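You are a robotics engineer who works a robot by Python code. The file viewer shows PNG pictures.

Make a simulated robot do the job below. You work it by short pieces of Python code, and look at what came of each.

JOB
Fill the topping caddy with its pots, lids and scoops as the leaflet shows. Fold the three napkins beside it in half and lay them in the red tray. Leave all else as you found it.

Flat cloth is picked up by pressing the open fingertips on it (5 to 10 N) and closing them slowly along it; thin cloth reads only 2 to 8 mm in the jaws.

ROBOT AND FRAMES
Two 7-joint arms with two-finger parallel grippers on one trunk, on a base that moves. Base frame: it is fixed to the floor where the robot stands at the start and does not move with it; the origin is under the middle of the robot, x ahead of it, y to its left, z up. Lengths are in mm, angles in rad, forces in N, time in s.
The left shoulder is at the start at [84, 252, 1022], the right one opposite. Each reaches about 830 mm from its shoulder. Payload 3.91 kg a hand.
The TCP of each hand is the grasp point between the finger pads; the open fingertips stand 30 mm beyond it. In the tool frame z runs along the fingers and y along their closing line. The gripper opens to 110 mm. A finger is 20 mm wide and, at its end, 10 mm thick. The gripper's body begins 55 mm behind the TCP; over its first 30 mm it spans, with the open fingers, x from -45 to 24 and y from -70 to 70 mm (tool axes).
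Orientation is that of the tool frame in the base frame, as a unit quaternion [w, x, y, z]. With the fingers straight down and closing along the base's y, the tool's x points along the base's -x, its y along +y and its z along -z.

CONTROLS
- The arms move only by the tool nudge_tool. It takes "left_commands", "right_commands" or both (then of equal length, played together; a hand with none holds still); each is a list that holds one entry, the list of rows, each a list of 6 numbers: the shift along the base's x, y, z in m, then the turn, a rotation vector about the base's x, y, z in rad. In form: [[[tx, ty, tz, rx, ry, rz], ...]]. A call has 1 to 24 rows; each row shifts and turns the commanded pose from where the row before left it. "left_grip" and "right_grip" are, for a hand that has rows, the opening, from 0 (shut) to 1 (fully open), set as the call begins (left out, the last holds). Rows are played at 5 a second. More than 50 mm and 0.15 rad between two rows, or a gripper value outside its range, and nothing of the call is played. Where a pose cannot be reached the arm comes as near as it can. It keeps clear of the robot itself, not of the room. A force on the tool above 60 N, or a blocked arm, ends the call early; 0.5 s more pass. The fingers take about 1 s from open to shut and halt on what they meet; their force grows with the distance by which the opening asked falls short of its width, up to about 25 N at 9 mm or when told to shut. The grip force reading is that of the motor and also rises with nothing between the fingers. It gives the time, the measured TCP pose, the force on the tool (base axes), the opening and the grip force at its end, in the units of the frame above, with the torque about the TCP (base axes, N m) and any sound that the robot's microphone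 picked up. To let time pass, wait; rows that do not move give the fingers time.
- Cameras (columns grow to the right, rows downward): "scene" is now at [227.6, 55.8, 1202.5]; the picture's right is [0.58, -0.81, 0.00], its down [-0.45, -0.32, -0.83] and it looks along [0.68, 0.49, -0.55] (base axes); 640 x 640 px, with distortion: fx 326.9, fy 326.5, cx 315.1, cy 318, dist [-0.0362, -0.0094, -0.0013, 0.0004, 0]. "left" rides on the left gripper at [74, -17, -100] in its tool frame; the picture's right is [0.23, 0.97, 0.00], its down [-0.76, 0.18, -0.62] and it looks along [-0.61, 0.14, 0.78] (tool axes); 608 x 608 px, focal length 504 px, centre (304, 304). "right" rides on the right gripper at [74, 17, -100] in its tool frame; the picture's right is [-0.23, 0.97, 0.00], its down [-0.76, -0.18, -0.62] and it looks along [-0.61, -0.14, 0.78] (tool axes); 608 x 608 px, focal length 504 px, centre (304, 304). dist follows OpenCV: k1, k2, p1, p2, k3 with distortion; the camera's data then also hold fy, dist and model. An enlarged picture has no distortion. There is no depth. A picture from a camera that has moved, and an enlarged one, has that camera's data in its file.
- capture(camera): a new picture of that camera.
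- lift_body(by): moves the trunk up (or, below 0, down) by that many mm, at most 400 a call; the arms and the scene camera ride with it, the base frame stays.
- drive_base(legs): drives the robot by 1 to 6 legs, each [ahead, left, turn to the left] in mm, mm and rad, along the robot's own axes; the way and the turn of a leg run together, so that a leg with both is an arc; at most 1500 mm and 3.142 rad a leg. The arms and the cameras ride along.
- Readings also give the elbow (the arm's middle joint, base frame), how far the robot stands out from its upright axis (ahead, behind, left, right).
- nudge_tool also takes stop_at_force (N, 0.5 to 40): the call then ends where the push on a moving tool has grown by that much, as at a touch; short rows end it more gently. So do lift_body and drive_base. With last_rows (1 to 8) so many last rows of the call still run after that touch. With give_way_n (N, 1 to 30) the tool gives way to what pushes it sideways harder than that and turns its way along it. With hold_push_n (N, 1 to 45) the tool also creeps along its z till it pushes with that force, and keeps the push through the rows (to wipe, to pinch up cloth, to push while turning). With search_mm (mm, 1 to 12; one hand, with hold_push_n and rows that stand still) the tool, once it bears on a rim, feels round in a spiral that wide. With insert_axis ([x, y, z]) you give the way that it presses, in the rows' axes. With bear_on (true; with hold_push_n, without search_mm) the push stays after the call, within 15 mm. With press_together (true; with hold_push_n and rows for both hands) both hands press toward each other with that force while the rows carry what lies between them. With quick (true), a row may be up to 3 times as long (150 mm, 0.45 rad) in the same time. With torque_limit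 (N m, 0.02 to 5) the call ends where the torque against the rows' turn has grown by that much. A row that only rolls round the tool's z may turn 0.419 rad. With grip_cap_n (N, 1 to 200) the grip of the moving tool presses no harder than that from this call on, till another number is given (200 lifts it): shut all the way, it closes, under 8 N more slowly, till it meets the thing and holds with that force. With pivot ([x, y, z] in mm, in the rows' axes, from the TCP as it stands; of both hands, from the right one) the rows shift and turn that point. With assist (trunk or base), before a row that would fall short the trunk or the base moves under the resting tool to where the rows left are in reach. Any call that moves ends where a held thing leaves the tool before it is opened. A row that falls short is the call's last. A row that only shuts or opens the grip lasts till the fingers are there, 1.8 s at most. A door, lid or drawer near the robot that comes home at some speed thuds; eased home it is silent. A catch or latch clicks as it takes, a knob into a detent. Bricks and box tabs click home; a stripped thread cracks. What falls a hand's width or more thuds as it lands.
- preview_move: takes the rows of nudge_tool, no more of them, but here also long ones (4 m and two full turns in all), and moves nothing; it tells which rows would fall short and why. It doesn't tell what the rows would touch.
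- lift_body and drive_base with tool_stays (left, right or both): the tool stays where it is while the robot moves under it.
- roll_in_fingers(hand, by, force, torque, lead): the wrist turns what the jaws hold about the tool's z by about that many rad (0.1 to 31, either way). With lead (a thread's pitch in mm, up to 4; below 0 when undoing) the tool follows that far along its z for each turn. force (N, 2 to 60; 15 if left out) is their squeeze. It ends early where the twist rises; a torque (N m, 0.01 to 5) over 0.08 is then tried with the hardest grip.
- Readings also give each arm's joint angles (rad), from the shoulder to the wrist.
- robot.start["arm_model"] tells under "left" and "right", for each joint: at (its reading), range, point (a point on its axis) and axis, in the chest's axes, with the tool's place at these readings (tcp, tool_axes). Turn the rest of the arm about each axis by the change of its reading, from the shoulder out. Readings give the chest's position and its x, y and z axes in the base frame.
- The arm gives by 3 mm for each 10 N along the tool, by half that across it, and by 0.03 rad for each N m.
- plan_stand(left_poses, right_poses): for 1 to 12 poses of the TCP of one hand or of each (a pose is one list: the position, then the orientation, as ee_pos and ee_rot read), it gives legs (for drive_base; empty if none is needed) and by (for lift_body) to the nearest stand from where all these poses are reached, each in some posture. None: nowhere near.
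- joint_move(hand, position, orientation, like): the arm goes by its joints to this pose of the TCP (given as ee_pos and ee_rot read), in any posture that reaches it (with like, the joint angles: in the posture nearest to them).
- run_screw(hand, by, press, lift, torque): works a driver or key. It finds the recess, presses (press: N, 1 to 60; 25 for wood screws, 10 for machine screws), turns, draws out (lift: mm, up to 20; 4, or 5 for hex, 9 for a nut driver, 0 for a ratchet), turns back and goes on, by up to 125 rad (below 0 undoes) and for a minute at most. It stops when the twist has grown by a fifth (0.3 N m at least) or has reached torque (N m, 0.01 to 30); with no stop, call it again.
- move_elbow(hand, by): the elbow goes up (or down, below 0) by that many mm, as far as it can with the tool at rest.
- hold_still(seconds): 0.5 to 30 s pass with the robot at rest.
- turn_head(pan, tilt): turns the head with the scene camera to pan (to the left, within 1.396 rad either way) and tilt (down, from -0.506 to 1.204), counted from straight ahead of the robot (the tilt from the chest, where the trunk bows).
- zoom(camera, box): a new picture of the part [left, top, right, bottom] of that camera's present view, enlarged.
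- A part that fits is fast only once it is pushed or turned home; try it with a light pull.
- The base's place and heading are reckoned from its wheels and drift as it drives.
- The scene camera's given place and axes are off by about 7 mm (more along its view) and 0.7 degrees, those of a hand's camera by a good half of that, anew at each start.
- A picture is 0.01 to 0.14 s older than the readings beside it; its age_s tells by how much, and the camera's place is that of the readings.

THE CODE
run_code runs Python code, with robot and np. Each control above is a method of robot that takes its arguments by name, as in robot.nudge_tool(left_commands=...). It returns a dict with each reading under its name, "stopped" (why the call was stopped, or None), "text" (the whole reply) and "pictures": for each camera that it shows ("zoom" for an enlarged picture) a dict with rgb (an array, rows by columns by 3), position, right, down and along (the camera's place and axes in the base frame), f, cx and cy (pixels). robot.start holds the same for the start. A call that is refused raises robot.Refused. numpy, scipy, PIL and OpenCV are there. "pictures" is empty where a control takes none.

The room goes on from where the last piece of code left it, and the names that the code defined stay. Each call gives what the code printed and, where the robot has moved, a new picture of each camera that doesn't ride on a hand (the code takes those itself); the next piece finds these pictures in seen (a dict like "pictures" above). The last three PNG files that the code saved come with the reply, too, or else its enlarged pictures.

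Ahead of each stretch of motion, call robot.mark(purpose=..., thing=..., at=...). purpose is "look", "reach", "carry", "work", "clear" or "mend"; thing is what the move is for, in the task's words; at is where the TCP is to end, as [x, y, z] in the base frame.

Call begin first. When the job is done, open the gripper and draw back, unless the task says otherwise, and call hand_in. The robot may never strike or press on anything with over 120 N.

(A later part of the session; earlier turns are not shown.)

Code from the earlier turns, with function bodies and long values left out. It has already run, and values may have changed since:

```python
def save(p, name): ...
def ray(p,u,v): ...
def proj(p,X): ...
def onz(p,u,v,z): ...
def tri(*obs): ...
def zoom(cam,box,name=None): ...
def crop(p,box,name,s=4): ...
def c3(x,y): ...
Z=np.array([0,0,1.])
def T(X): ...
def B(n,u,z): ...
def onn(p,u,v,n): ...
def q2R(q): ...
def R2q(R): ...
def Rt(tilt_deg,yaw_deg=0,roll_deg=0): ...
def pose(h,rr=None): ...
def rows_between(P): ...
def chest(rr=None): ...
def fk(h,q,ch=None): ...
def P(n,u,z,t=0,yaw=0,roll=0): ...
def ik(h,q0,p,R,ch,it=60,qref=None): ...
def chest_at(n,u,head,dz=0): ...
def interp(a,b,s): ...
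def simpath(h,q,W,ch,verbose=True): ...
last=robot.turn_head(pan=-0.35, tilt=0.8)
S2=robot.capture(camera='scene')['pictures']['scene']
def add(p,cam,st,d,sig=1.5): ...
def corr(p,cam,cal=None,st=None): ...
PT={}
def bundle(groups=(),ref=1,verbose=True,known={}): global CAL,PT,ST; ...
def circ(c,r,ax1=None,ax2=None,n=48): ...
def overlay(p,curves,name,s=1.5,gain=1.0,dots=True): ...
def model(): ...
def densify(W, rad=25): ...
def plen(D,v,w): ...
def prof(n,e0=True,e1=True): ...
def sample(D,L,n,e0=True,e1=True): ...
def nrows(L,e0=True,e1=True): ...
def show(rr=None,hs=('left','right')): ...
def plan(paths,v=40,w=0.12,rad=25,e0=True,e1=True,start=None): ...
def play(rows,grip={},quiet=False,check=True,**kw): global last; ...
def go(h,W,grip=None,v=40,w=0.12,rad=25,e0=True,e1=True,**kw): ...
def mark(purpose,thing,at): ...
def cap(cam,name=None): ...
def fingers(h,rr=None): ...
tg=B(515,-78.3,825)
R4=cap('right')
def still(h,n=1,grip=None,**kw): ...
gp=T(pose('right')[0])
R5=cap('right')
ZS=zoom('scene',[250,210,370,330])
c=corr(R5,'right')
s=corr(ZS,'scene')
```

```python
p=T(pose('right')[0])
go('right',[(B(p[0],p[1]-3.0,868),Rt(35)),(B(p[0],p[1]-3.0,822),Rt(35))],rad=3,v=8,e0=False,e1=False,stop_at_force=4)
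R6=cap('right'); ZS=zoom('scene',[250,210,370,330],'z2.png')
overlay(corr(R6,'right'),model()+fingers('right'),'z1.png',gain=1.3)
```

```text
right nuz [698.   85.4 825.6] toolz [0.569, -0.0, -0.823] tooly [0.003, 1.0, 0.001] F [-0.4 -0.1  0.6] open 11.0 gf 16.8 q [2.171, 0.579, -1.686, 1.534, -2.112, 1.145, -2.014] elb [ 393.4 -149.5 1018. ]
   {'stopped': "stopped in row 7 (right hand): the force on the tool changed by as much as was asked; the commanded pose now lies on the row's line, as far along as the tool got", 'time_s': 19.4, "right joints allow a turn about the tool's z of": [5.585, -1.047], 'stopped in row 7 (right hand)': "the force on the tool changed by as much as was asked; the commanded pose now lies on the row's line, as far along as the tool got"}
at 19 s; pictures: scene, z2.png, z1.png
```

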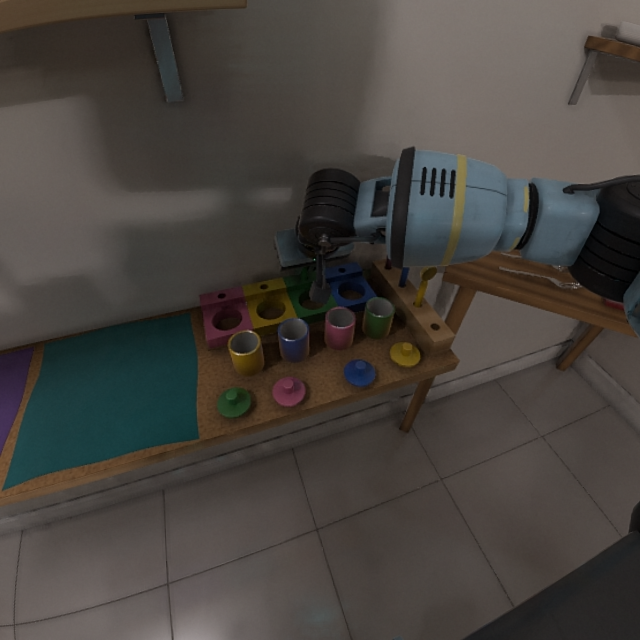

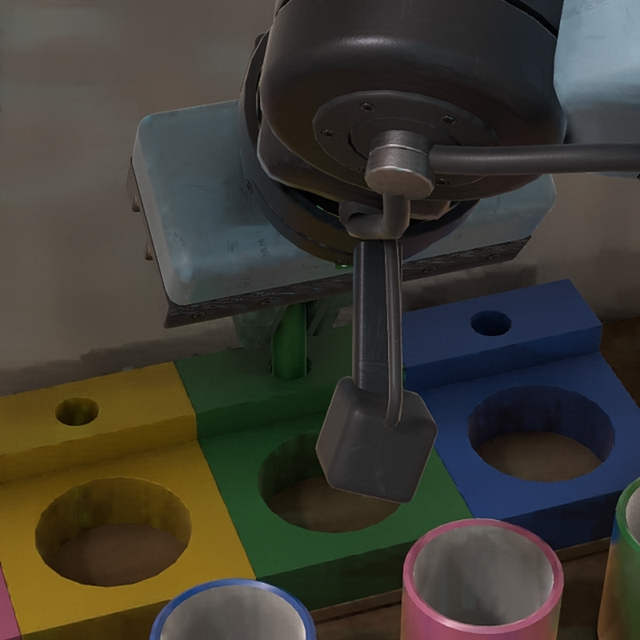

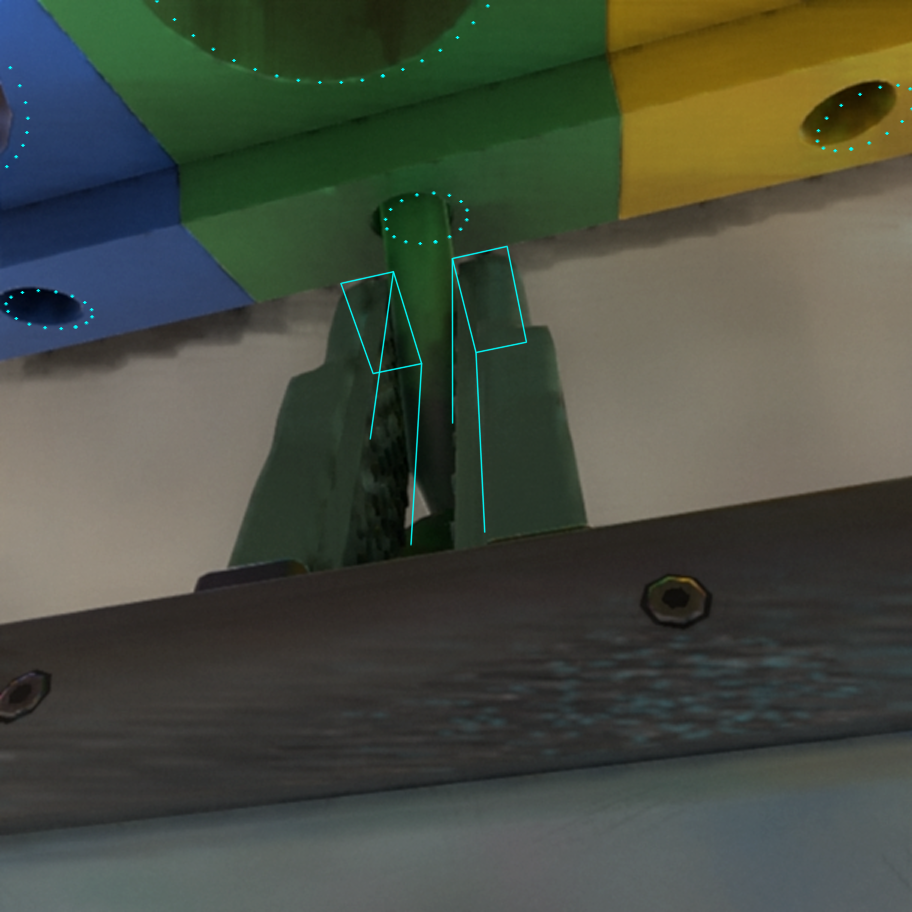

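```python
def release(h,thing,opening):
    mark('clear',thing,pose(h)[0]); still(h,1,opening,quiet=True)
release('right','green scoop',38)
tg=B(571.7,-79.0,825)
mark('reach','yellow scoop',tg)
p=T(pose('right')[0])
go('right',[(B(650,p[1],858),Rt(35)),(B(538,-10,864),Rt(35)),(B(533,-79,852),Rt(35)),(tg,Rt(35))],rad=[20,35,18],v=35)
R7=cap('right'); ZS=zoom('scene',[250,210,470,400],'z2.png')
overlay(corr(R7,'right'),model()+fingers('right'),'z1.png',gain=1.3)
```

```text
right nuz [570.8 -79.6 824.8] toolz [0.572, -0.002, -0.82] tooly [0.005, 1.0, 0.001] F [-0.7 -0.3  0.2] open 38.0 gf 0.0 q [2.168, 1.213, -1.698, 2.077, -2.157, 1.1, -2.096] elb [ 246.3 -296.9 1017.8]
   {'stopped': None, 'time_s': 23.3, "right joints allow a turn about the tool's z of": [5.236, -0.873]}
at 23 s; pictures: scene, z2.png, z1.png
```

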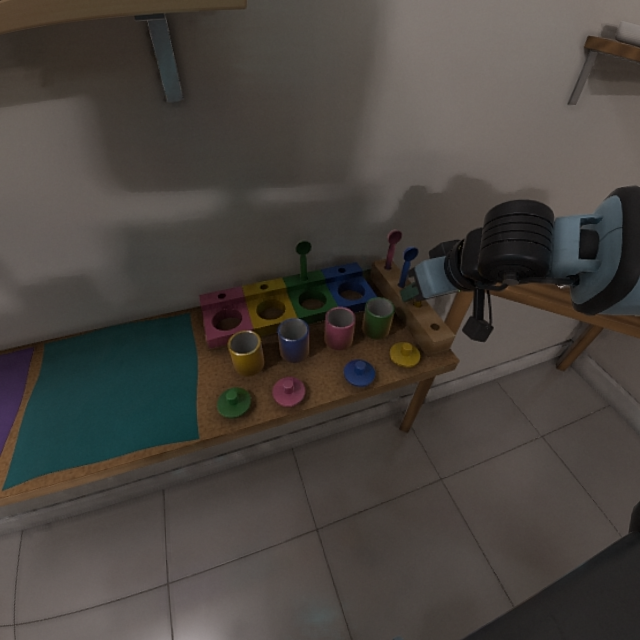

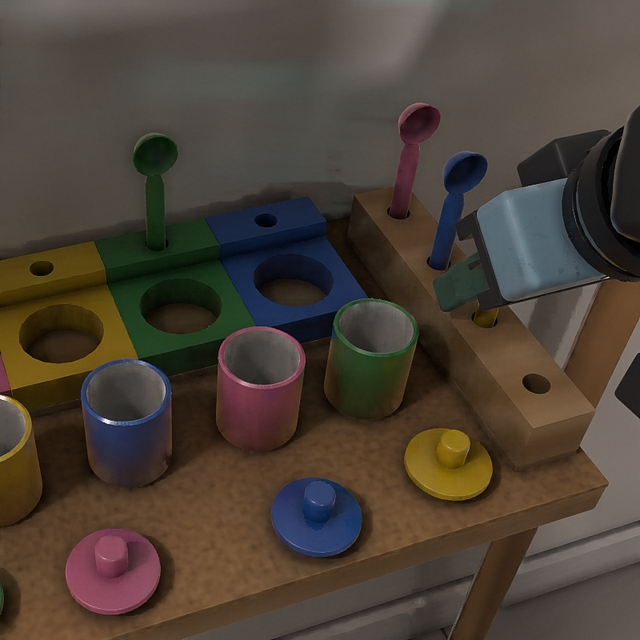

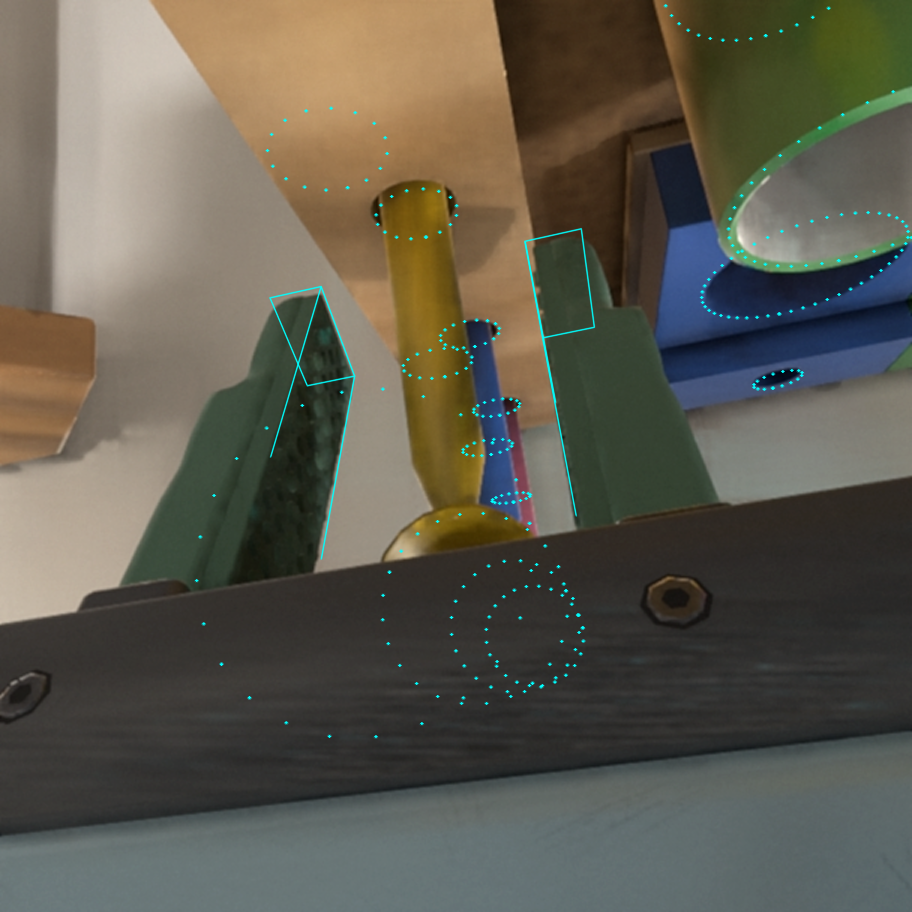

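```python
def scoop_carry(name,via,tgt):
    global gp
    mark('reach',name,pose('right')[0])
    still('right',1,0,grip_cap_n=20)
    gp=T(pose('right')[0])
    assert 7<last['right_opening']<14
    mark('carry',name,B(tgt[0],tgt[1],825.5))
    go('right',[(B(gp[0],gp[1],897),Rt(35))]+[(B(*v),Rt(35)) for v in via]+[(B(tgt[0],tgt[1],893),Rt(35)),(B(tgt[0],tgt[1],870),Rt(35))],rad=[20]+[35]*len(via)+[15],v=35)
    global RC,ZS
    RC=cap('right'); 
    uv=proj(corr(S2,'scene'),B(705,tgt[1],800)); ZS=zoom('scene',[int(uv[0]-50),int(uv[1]-50),int(uv[0]+50),int(uv[1]+50)])
    p=T(pose('right')[0]); tip=B(p[0]+7.5,p[1],p[2]-74.5)
    overlay(corr(RC,'right'),model()[:2]+model()[9:11]+model()[18:20]+model()[27:29]+[circ(tip,6,n=16)],'z1.png',gain=1.6)
    overlay(corr(ZS,'scene'),model()+[circ(tip,6,n=16)],'z2.png',gain=1.8)
scoop_carry('yellow scoop',[(580,-20,899),(650,135,899)],(697.8,161.3))
```

```text
right nuz [571.  -79.6 824.8] toolz [0.574, 0.004, -0.819] tooly [-0.004, 1.0, 0.002] F [-0.2 -0.4  0.3] open 11.0 gf 19.0 q [2.168, 1.215, -1.696, 2.075, -2.155, 1.096, -2.105] elb [ 245.3 -296.4 1018. ]
   {'stopped': None, 'time_s': 24.4, "right joints allow a turn about the tool's z of": [5.236, -0.873]}
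right nuz [697.9 161.7 870.1] toolz [0.577, -0.004, -0.817] tooly [0.005, 1.0, -0.001] F [-0.3 -0.3  0. ] open 11.0 gf 19.4 q [2.232, 0.396, -1.658, 1.456, -2.073, 1.248, -1.955] elb [ 415.1  -93.4 1041. ]
   {'stopped': None, 'time_s': 27.5, "right joints allow a turn about the tool's z of": [5.411, -1.047]}
at 27 s; pictures: scene, z1.png, z2.png
```

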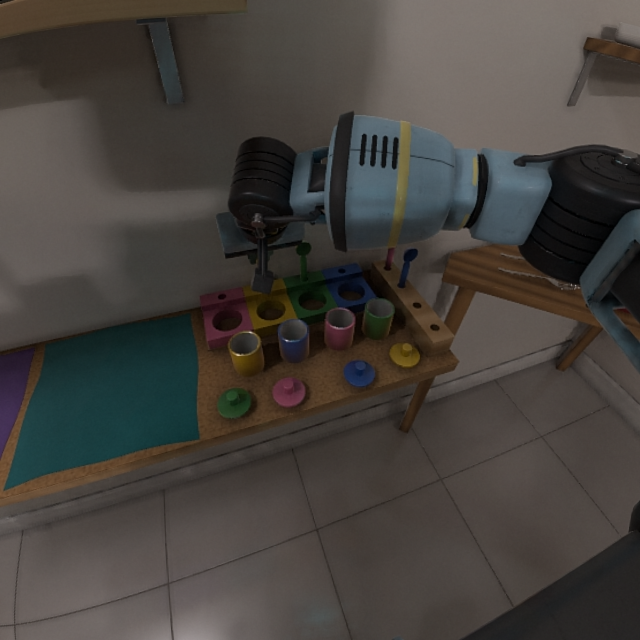

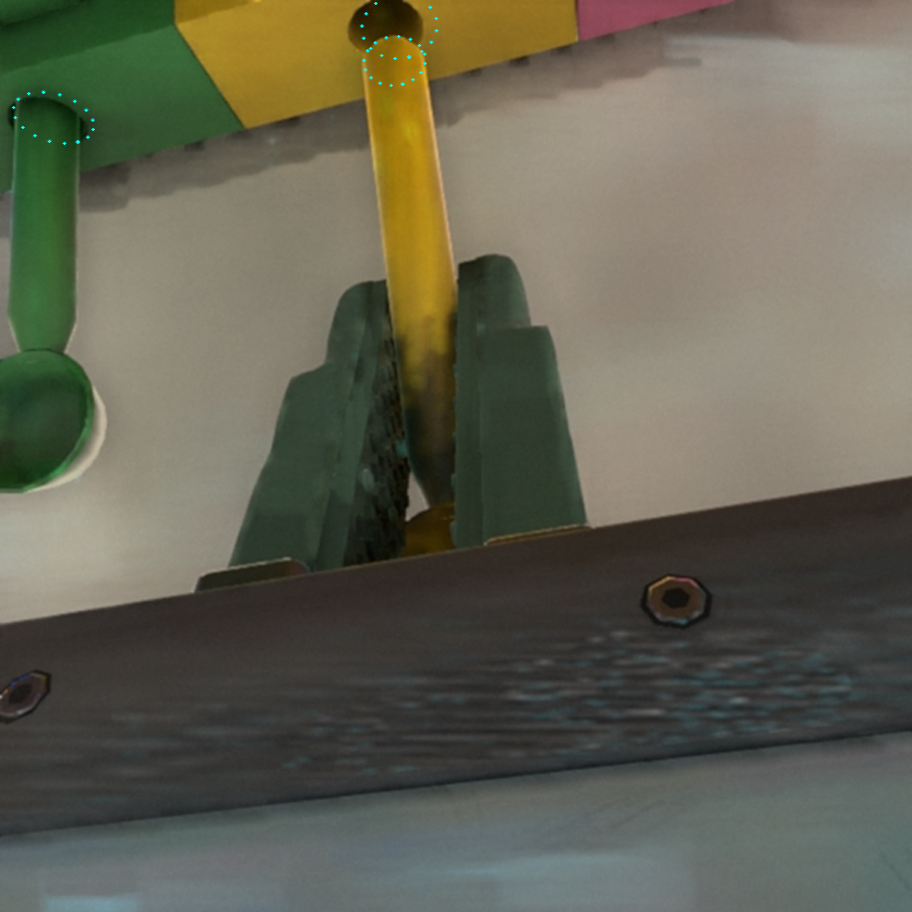

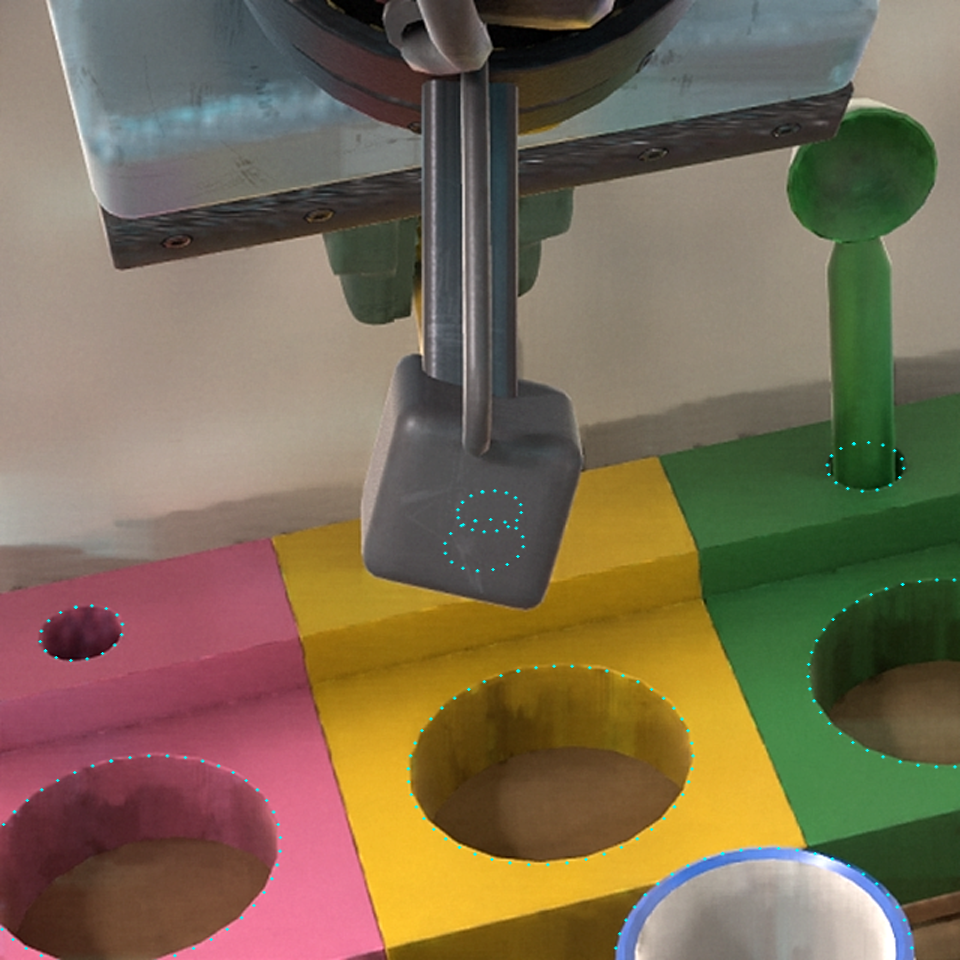

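```python
def scoop_in(hole_px,tip_px,s=1.5):
    c=corr(RC,'right'); p=T(pose('right')[0])
    h=T(onz(c,hole_px[0]/s,hole_px[1]/s,787.3)); t=T(onz(c,tip_px[0]/s,tip_px[1]/s,p[2]-74.5))
    d=h-t; print('hole',h,'tip',t)
    d[0]=np.clip(d[0],-1.5,1.5)
    assert abs(d[1])<5
    go('right',[(B(p[0]+d[0],p[1]+d[1],865),Rt(35)),(B(p[0]+d[0],p[1]+d[1],822),Rt(35))],rad=2,v=8,e0=False,e1=False,stop_at_force=4)
    overlay(corr(cap('right'),'right'),[],'z1.png',gain=1.5)
scoop_in((386,26),(395,62))
```

```text
hole [704.6 161.  787.3] tip [705.5 161.7 795.6]
right nuz [696.9 160.4 860.7] toolz [0.575, 0.002, -0.818] tooly [-0.003, 1.0, 0.0] F [-0.6 -0.2  0.4] open 11.0 gf 18.6 q [2.217, 0.403, -1.663, 1.463, -2.086, 1.232, -1.953] elb [ 415.6  -95.4 1036.1]
   {'stopped': "stopped in row 3 (right hand): the force on the tool changed by as much as was asked; the commanded pose now lies on the row's line, as far along as the tool got", 'time_s': 28.8, "right joints allow a turn about the tool's z of": [5.411, -1.047], 'stopped in row 3 (right hand)': "the force on the tool changed by as much as was asked; the commanded pose now lies on the row's line, as far along as the tool got"}
at 29 s; pictures: scene, z1.png
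```

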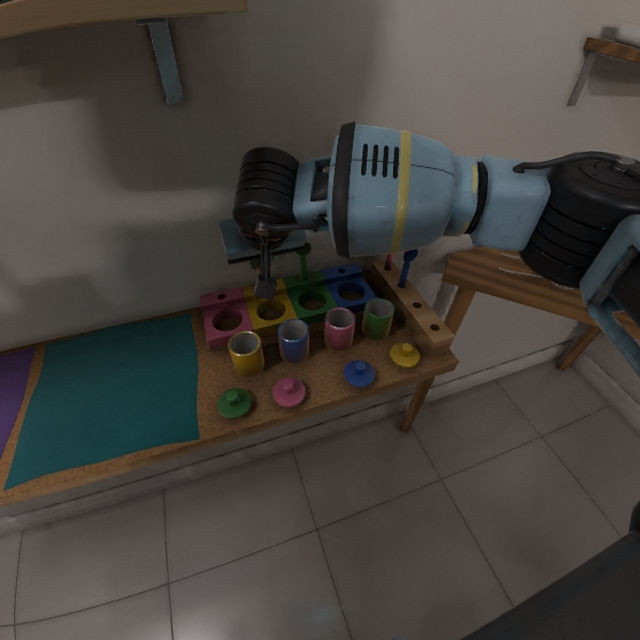

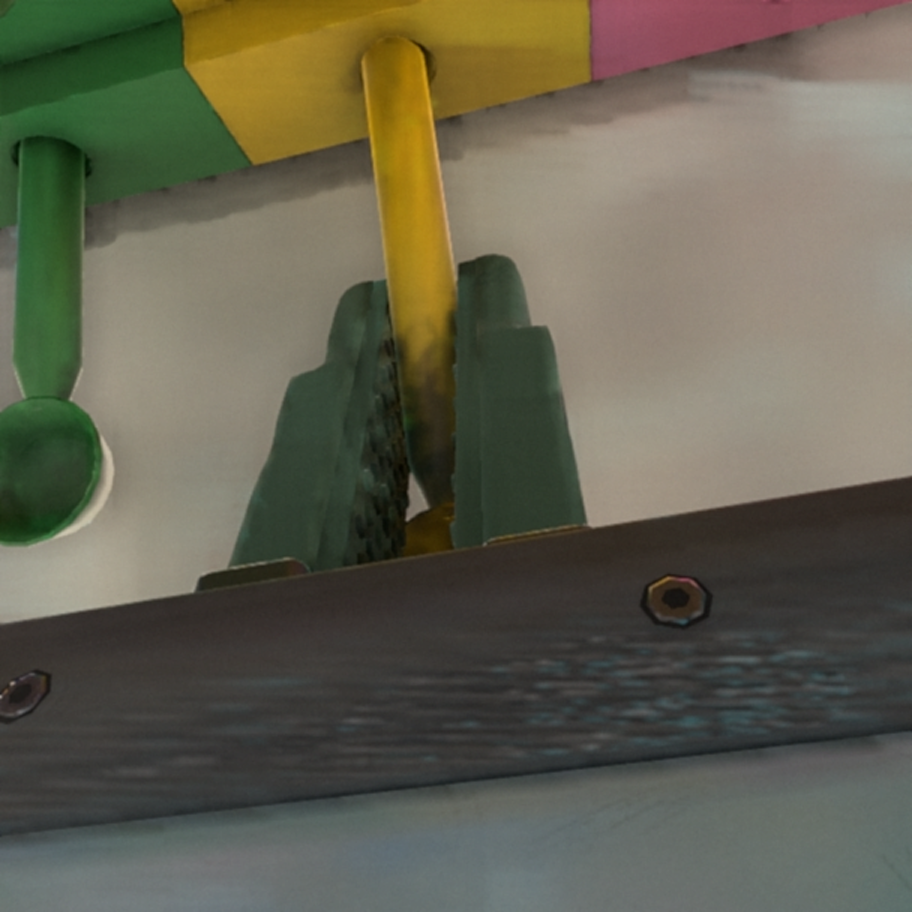

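```python
ZT=zoom('right',[215,0,317,102]); overlay(ZT,[],'z1.png',gain=2.2)
```

```text
at 29 s; pictures: z1.png
```

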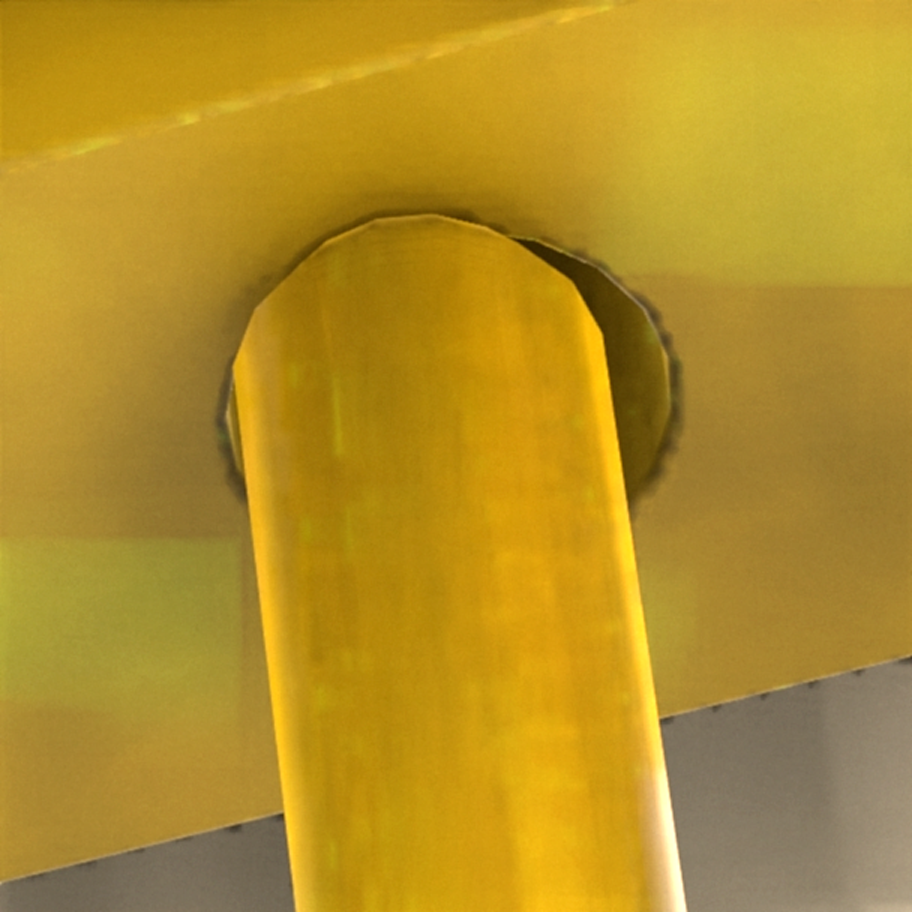

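```python
p=T(pose('right')[0])
go('right',[(B(p[0]+2.0,p[1]+0.7,p[2]+1.0),Rt(35)),(B(p[0]+2.0,p[1]+0.7,p[2]-6),Rt(35))],rad=0.2,v=2.5,e0=False,e1=False,stop_at_force=4) if False else None
rows=[list(map(float,B(2.0,0.7,1.0)/1000))+[0,0,0]]+[[0,0,-0.004,0,0,0]]+[[0,0,-0.009,0,0,0]]*4
play({'right':rows},stop_at_force=4)
overlay(cap('right'),[],'z1.png',gain=1.5)
```

```text
right nuz [699.1 161.9 826.6] toolz [0.577, 0.0, -0.817] tooly [-0.003, 1.0, -0.002] F [-0.6 -0.7  0.7] open 11.0 gf 18.6 q [2.164, 0.389, -1.688, 1.44, -2.136, 1.187, -1.93] elb [ 416.6  -91.6 1018.2]
   {'stopped': "stopped in row 6 (right hand): the force on the tool changed by as much as was asked; the commanded pose now lies on the row's line, as far along as the tool got", 'time_s': 31.3, "right joints allow a turn about the tool's z of": [5.411, -1.222], 'stopped in row 6 (right hand)': "the force on the tool changed by as much as was asked; the commanded pose now lies on the row's line, as far along as the tool got"}
at 31 s; pictures: scene, z1.png
```

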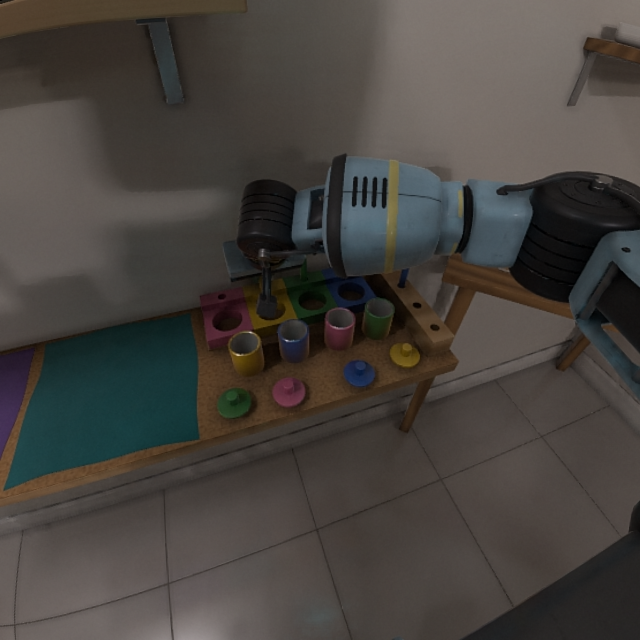

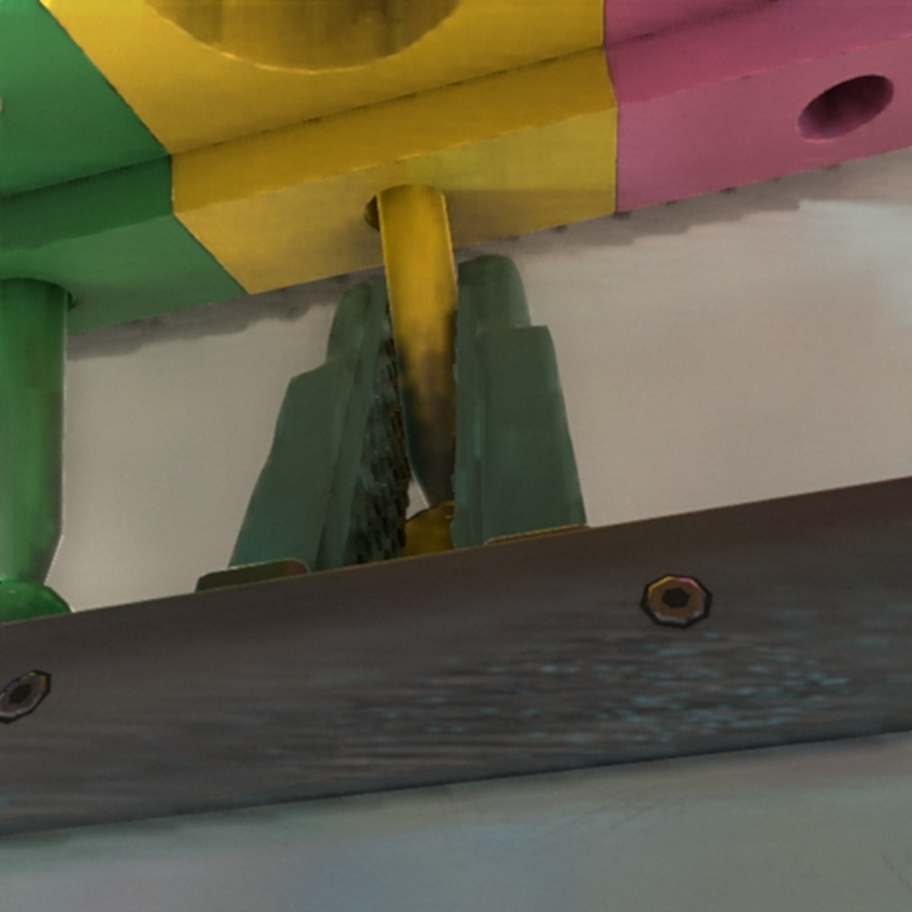

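```python
print(T(onz(corr(cap('right'),'right'),846/1.5,107/1.5,786.3)))
release('right','yellow scoop',38)
tg=B(624.7,-78.9,825)
mark('reach','blue scoop',tg)
p=T(pose('right')[0])
go('right',[(B(645,p[1],860),Rt(35)),(B(590,-10,864),Rt(35)),(B(586,-79,852),Rt(35)),(tg,Rt(35))],rad=[25,35,18],v=35)
R7=cap('right'); ZS=zoom('scene',[190,210,470,400],'z2.png')
overlay(corr(R7,'right'),[circ(PT['rb'],7.3,n=16),circ(PT['rb']+30*Z,6,n=16)]+fingers('right'),'z1.png',gain=1.3)
```

```text
[705.3 237.1 786.3]
right nuz [624.8 -79.5 825.2] toolz [0.568, -0.001, -0.823] tooly [0.005, 1.0, 0.002] F [-0.6 -0.3  0.3] open 38.0 gf 0.1 q [2.171, 1.087, -1.698, 1.861, -2.093, 1.051, -2.185] elb [ 281.1 -275.4 1020. ]
   {'stopped': None, 'time_s': 35.2, "right joints allow a turn about the tool's z of": [5.411, -0.873]}
at 35 s; pictures: scene, z2.png, z1.png
```

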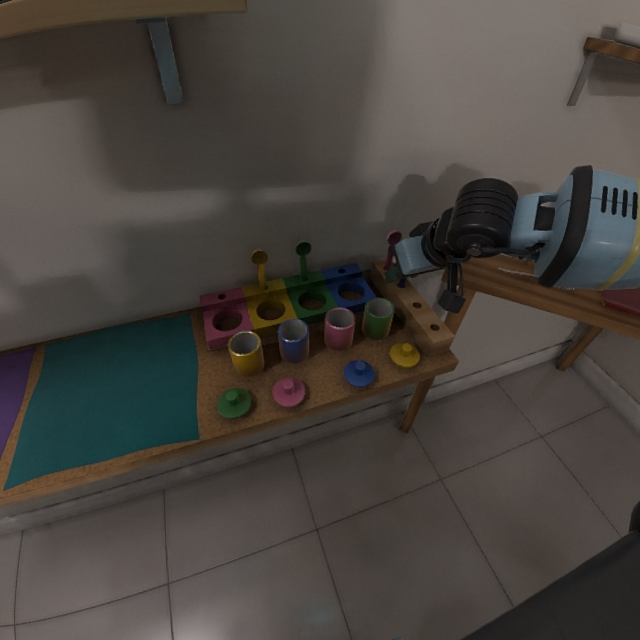

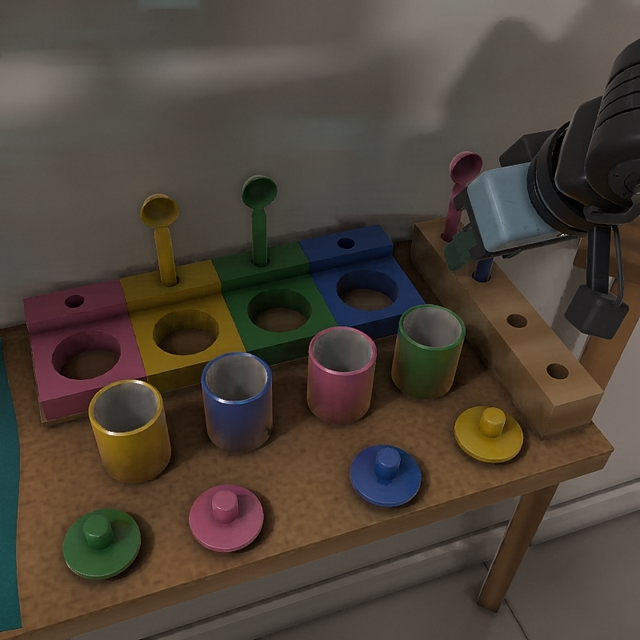

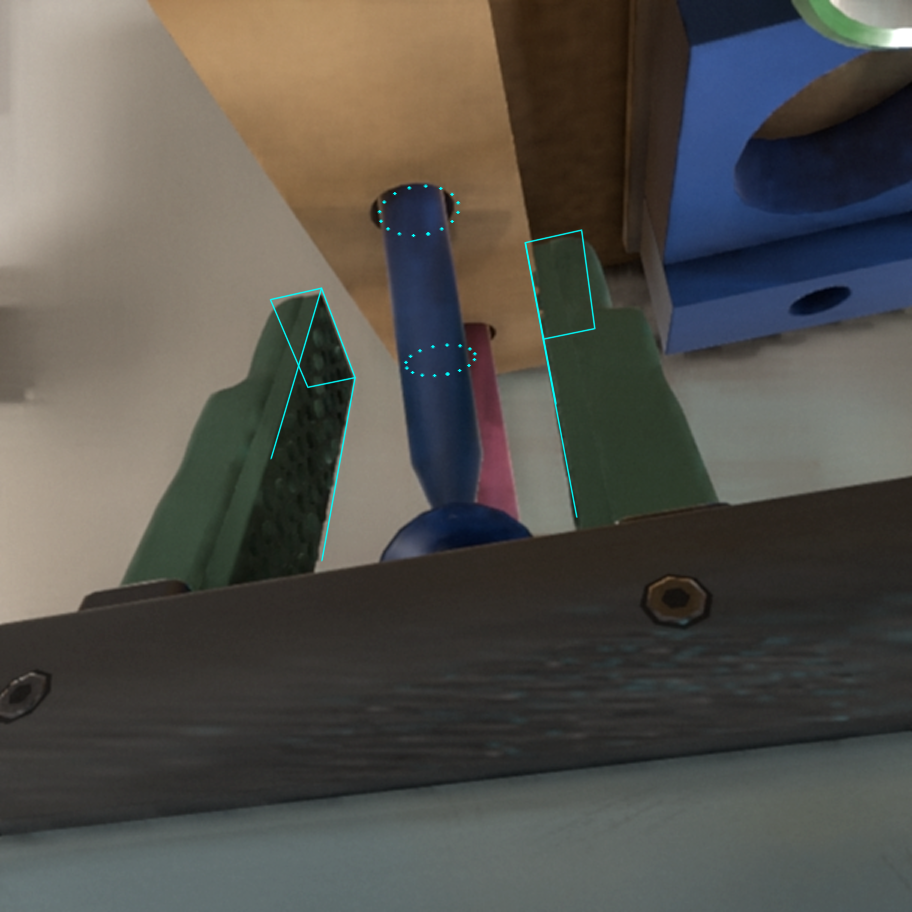

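```python
def scoop_carry(name,via,tgt):
    global gp,RC
    mark('reach',name,pose('right')[0])
    still('right',1,0,grip_cap_n=20)
    gp=T(pose('right')[0])
    assert 7<last['right_opening']<14
    mark('carry',name,B(tgt[0],tgt[1],825.5))
    go('right',[(B(gp[0],gp[1],897),Rt(35))]+[(B(*v),Rt(35)) for v in via]+[(B(tgt[0],tgt[1],893),Rt(35)),(B(tgt[0],tgt[1],866),Rt(35))],rad=[20]+[35]*len(via)+[15],v=35)
    RC=zoom('right',[215,0,317,102]); overlay(RC,[],'z1.png',gain=2.2)
scoop_carry('blue scoop',[(628,-20,899)],(698.6,9.3))
```

```text
right nuz [624.8 -79.3 825.3] toolz [0.568, -0.001, -0.823] tooly [0.005, 1.0, 0.002] F [-0.8 -0.1  0.1] open 11.0 gf 16.9 q [2.171, 1.087, -1.698, 1.861, -2.093, 1.052, -2.185] elb [ 282.2 -275.7 1019.9]
   {'stopped': None, 'time_s': 36.5, "right joints allow a turn about the tool's z of": [5.411, -0.873]}
right nuz [699.2   9.9 866.2] toolz [0.577, 0.002, -0.817] tooly [-0.004, 1.0, 0.0] F [-0.3 -0.6 -0.2] open 11.0 gf 16.4 q [2.236, 0.752, -1.67, 1.578, -2.018, 1.124, -2.18] elb [ 362.3 -199.1 1036.9]
   {'stopped': None, 'time_s': 38.8, "right joints allow a turn about the tool's z of": [5.76, -0.873]}
at 39 s; pictures: scene, z1.png
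```

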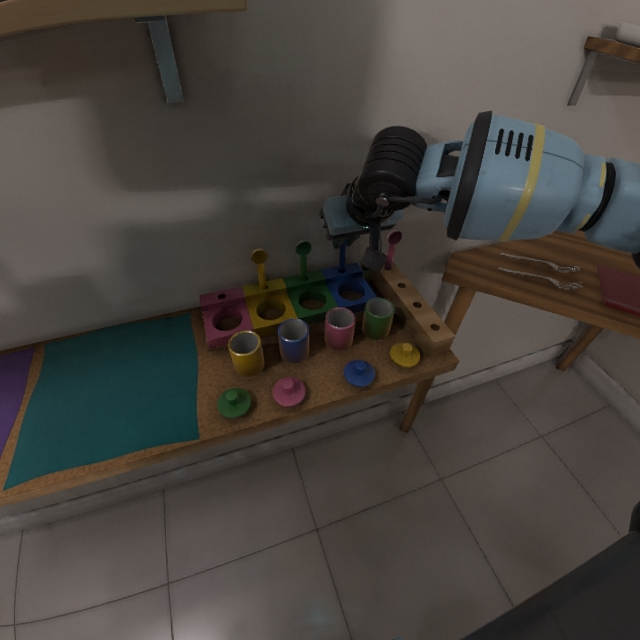

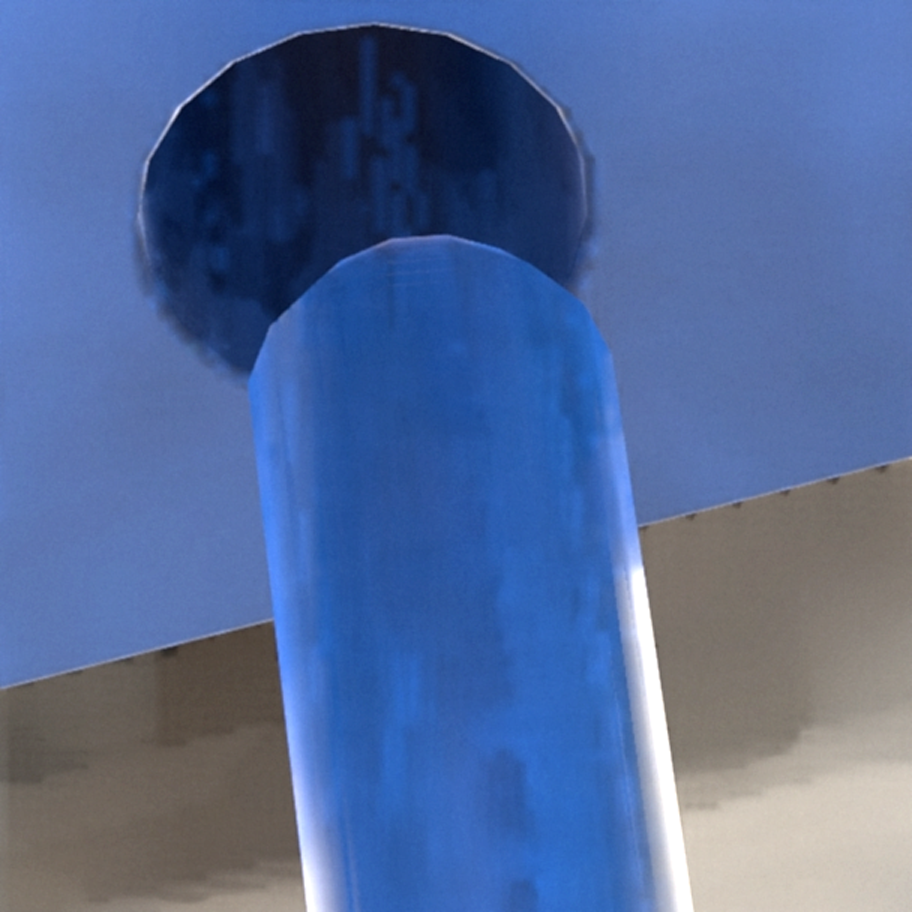

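```python
def scoop_in(hole_px,tip_px,s=1.5):
    c=corr(RC,'right'); p=T(pose('right')[0])
    zt=p[2]-74.5-(gp[2]-824.8)
    h=T(onz(c,hole_px[0]/s,hole_px[1]/s,786.0)); t=T(onz(c,tip_px[0]/s,tip_px[1]/s,zt))
    d=h-t; print('hole',h,'tip',t)
    assert abs(d[1])<5 and abs(d[0])<4
    rows=[list(map(float,B(d[0],d[1],-1.0)/1000))+[0,0,0]]+[[0,0,-0.007,0,0,0]]+[[0,0,-0.009,0,0,0]]*4
    play({'right':rows},stop_at_force=4)
    overlay(cap('right'),[],'z1.png',gain=1.5)
scoop_in((365,205),(432,378))
```

```text
hole [705.2   9.1 786. ] tip [707.5  10.2 791.2]
right nuz [696.5   8.1 827.6] toolz [0.575, 0.002, -0.818] tooly [-0.003, 1.0, 0.0] F [-0.7 -0.1  0.4] open 11.0 gf 16.5 q [2.169, 0.757, -1.688, 1.581, -2.084, 1.072, -2.143] elb [ 362.2 -200.  1019.2]
   {'stopped': "stopped in row 6 (right hand): the force on the tool changed by as much as was asked; the commanded pose now lies on the row's line, as far along as the tool got", 'time_s': 41.3, "right joints allow a turn about the tool's z of": [5.76, -0.873], 'stopped in row 6 (right hand)': "the force on the tool changed by as much as was asked; the commanded pose now lies on the row's line, as far along as the tool got"}
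at 41 s; pictures: scene, z1.png
```

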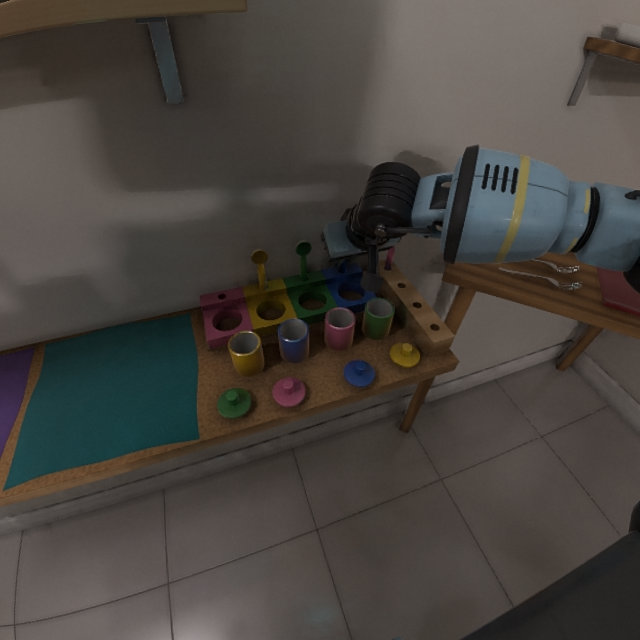

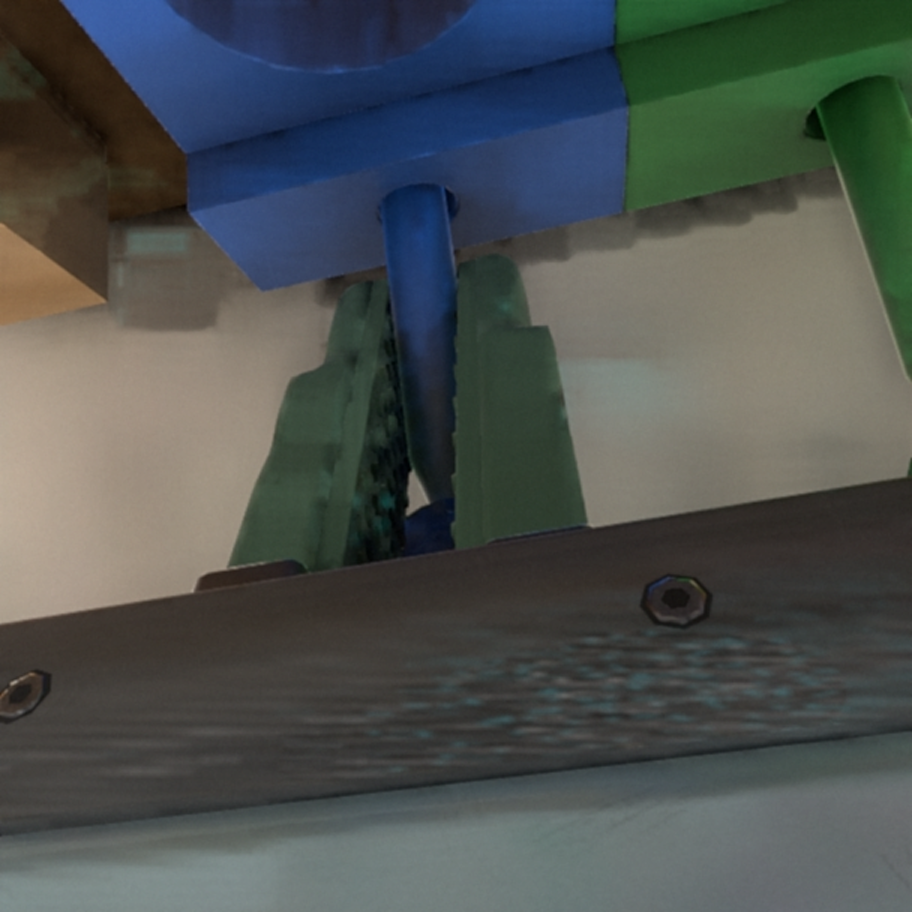

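```python
release('right','blue scoop',38)
tg=B(680.8,-79.8,825)
mark('reach','pink scoop',tg)
p=T(pose('right')[0])
go('right',[(B(638,p[1],852),Rt(35)),(B(638,-79.8,850),Rt(35)),(tg,Rt(35))],rad=[20,20],v=35)
R7=cap('right'); ZS=zoom('scene',[190,210,470,400],'z2.png')
overlay(corr(R7,'right'),[circ(PT['rp'],7.3,n=16),circ(PT['rp']+30*Z,6,n=16)]+fingers('right'),'z1.png',gain=1.3)
```

```text
right nuz [680.3 -79.1 824.7] toolz [0.574, -0.001, -0.819] tooly [0.003, 1.0, 0.001] F [-0.6 -0.   0.6] open 38.0 gf 0.1 q [2.168, 0.956, -1.691, 1.623, -2.028, 0.998, -2.293] elb [ 316.5 -248.8 1019. ]
   {'stopped': None, 'time_s': 44.1, "right joints allow a turn about the tool's z of": [6.109, -0.698]}
at 44 s; pictures: scene, z2.png, z1.png
```

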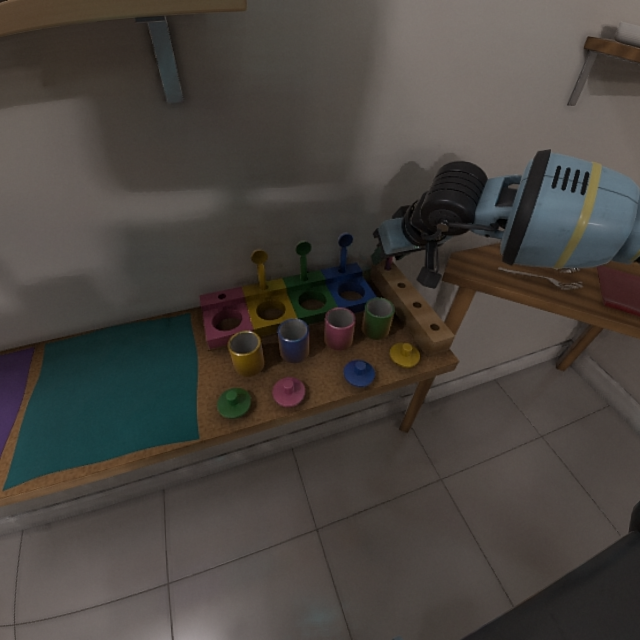

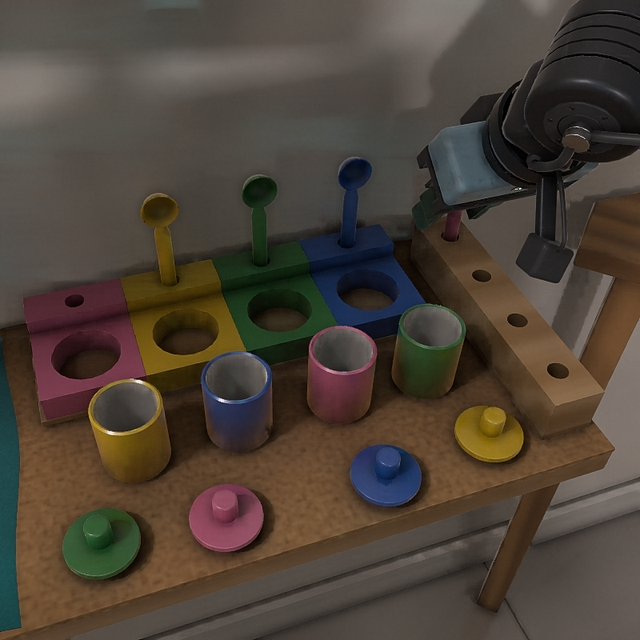

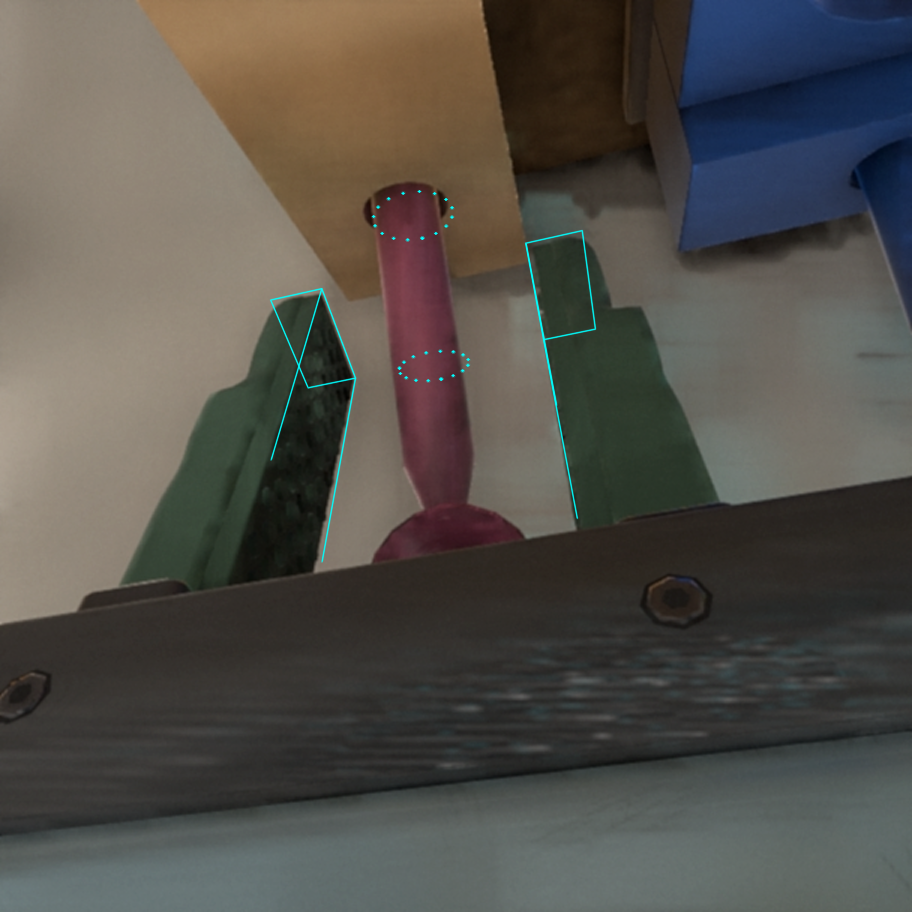

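```python
scoop_carry('pink scoop',[(648,-30,893),(648,200,893)],(698.3,237.0))
```

```text
right nuz [680.3 -79.7 824.8] toolz [0.575, 0.0, -0.818] tooly [0.002, 1.0, 0.002] F [-0.8 -0.1  0.7] open 11.0 gf 19.2 q [2.168, 0.958, -1.691, 1.625, -2.028, 0.998, -2.295] elb [ 316.5 -248.8 1019. ]
   {'stopped': None, 'time_s': 45.5, "right joints allow a turn about the tool's z of": [6.109, -0.698]}
right nuz [698.6 237.1 866. ] toolz [0.573, -0.001, -0.819] tooly [-0.002, 1.0, -0.003] F [-0.7 -0.1  0. ] open 11.0 gf 18.6 q [2.224, 0.19, -1.655, 1.293, -2.073, 1.271, -1.922] elb [ 428.5  -25.5 1037. ]
   {'stopped': None, 'time_s': 48.9, "right joints allow a turn about the tool's z of": [5.411, -1.047]}
at 49 s; pictures: scene, z1.png
```

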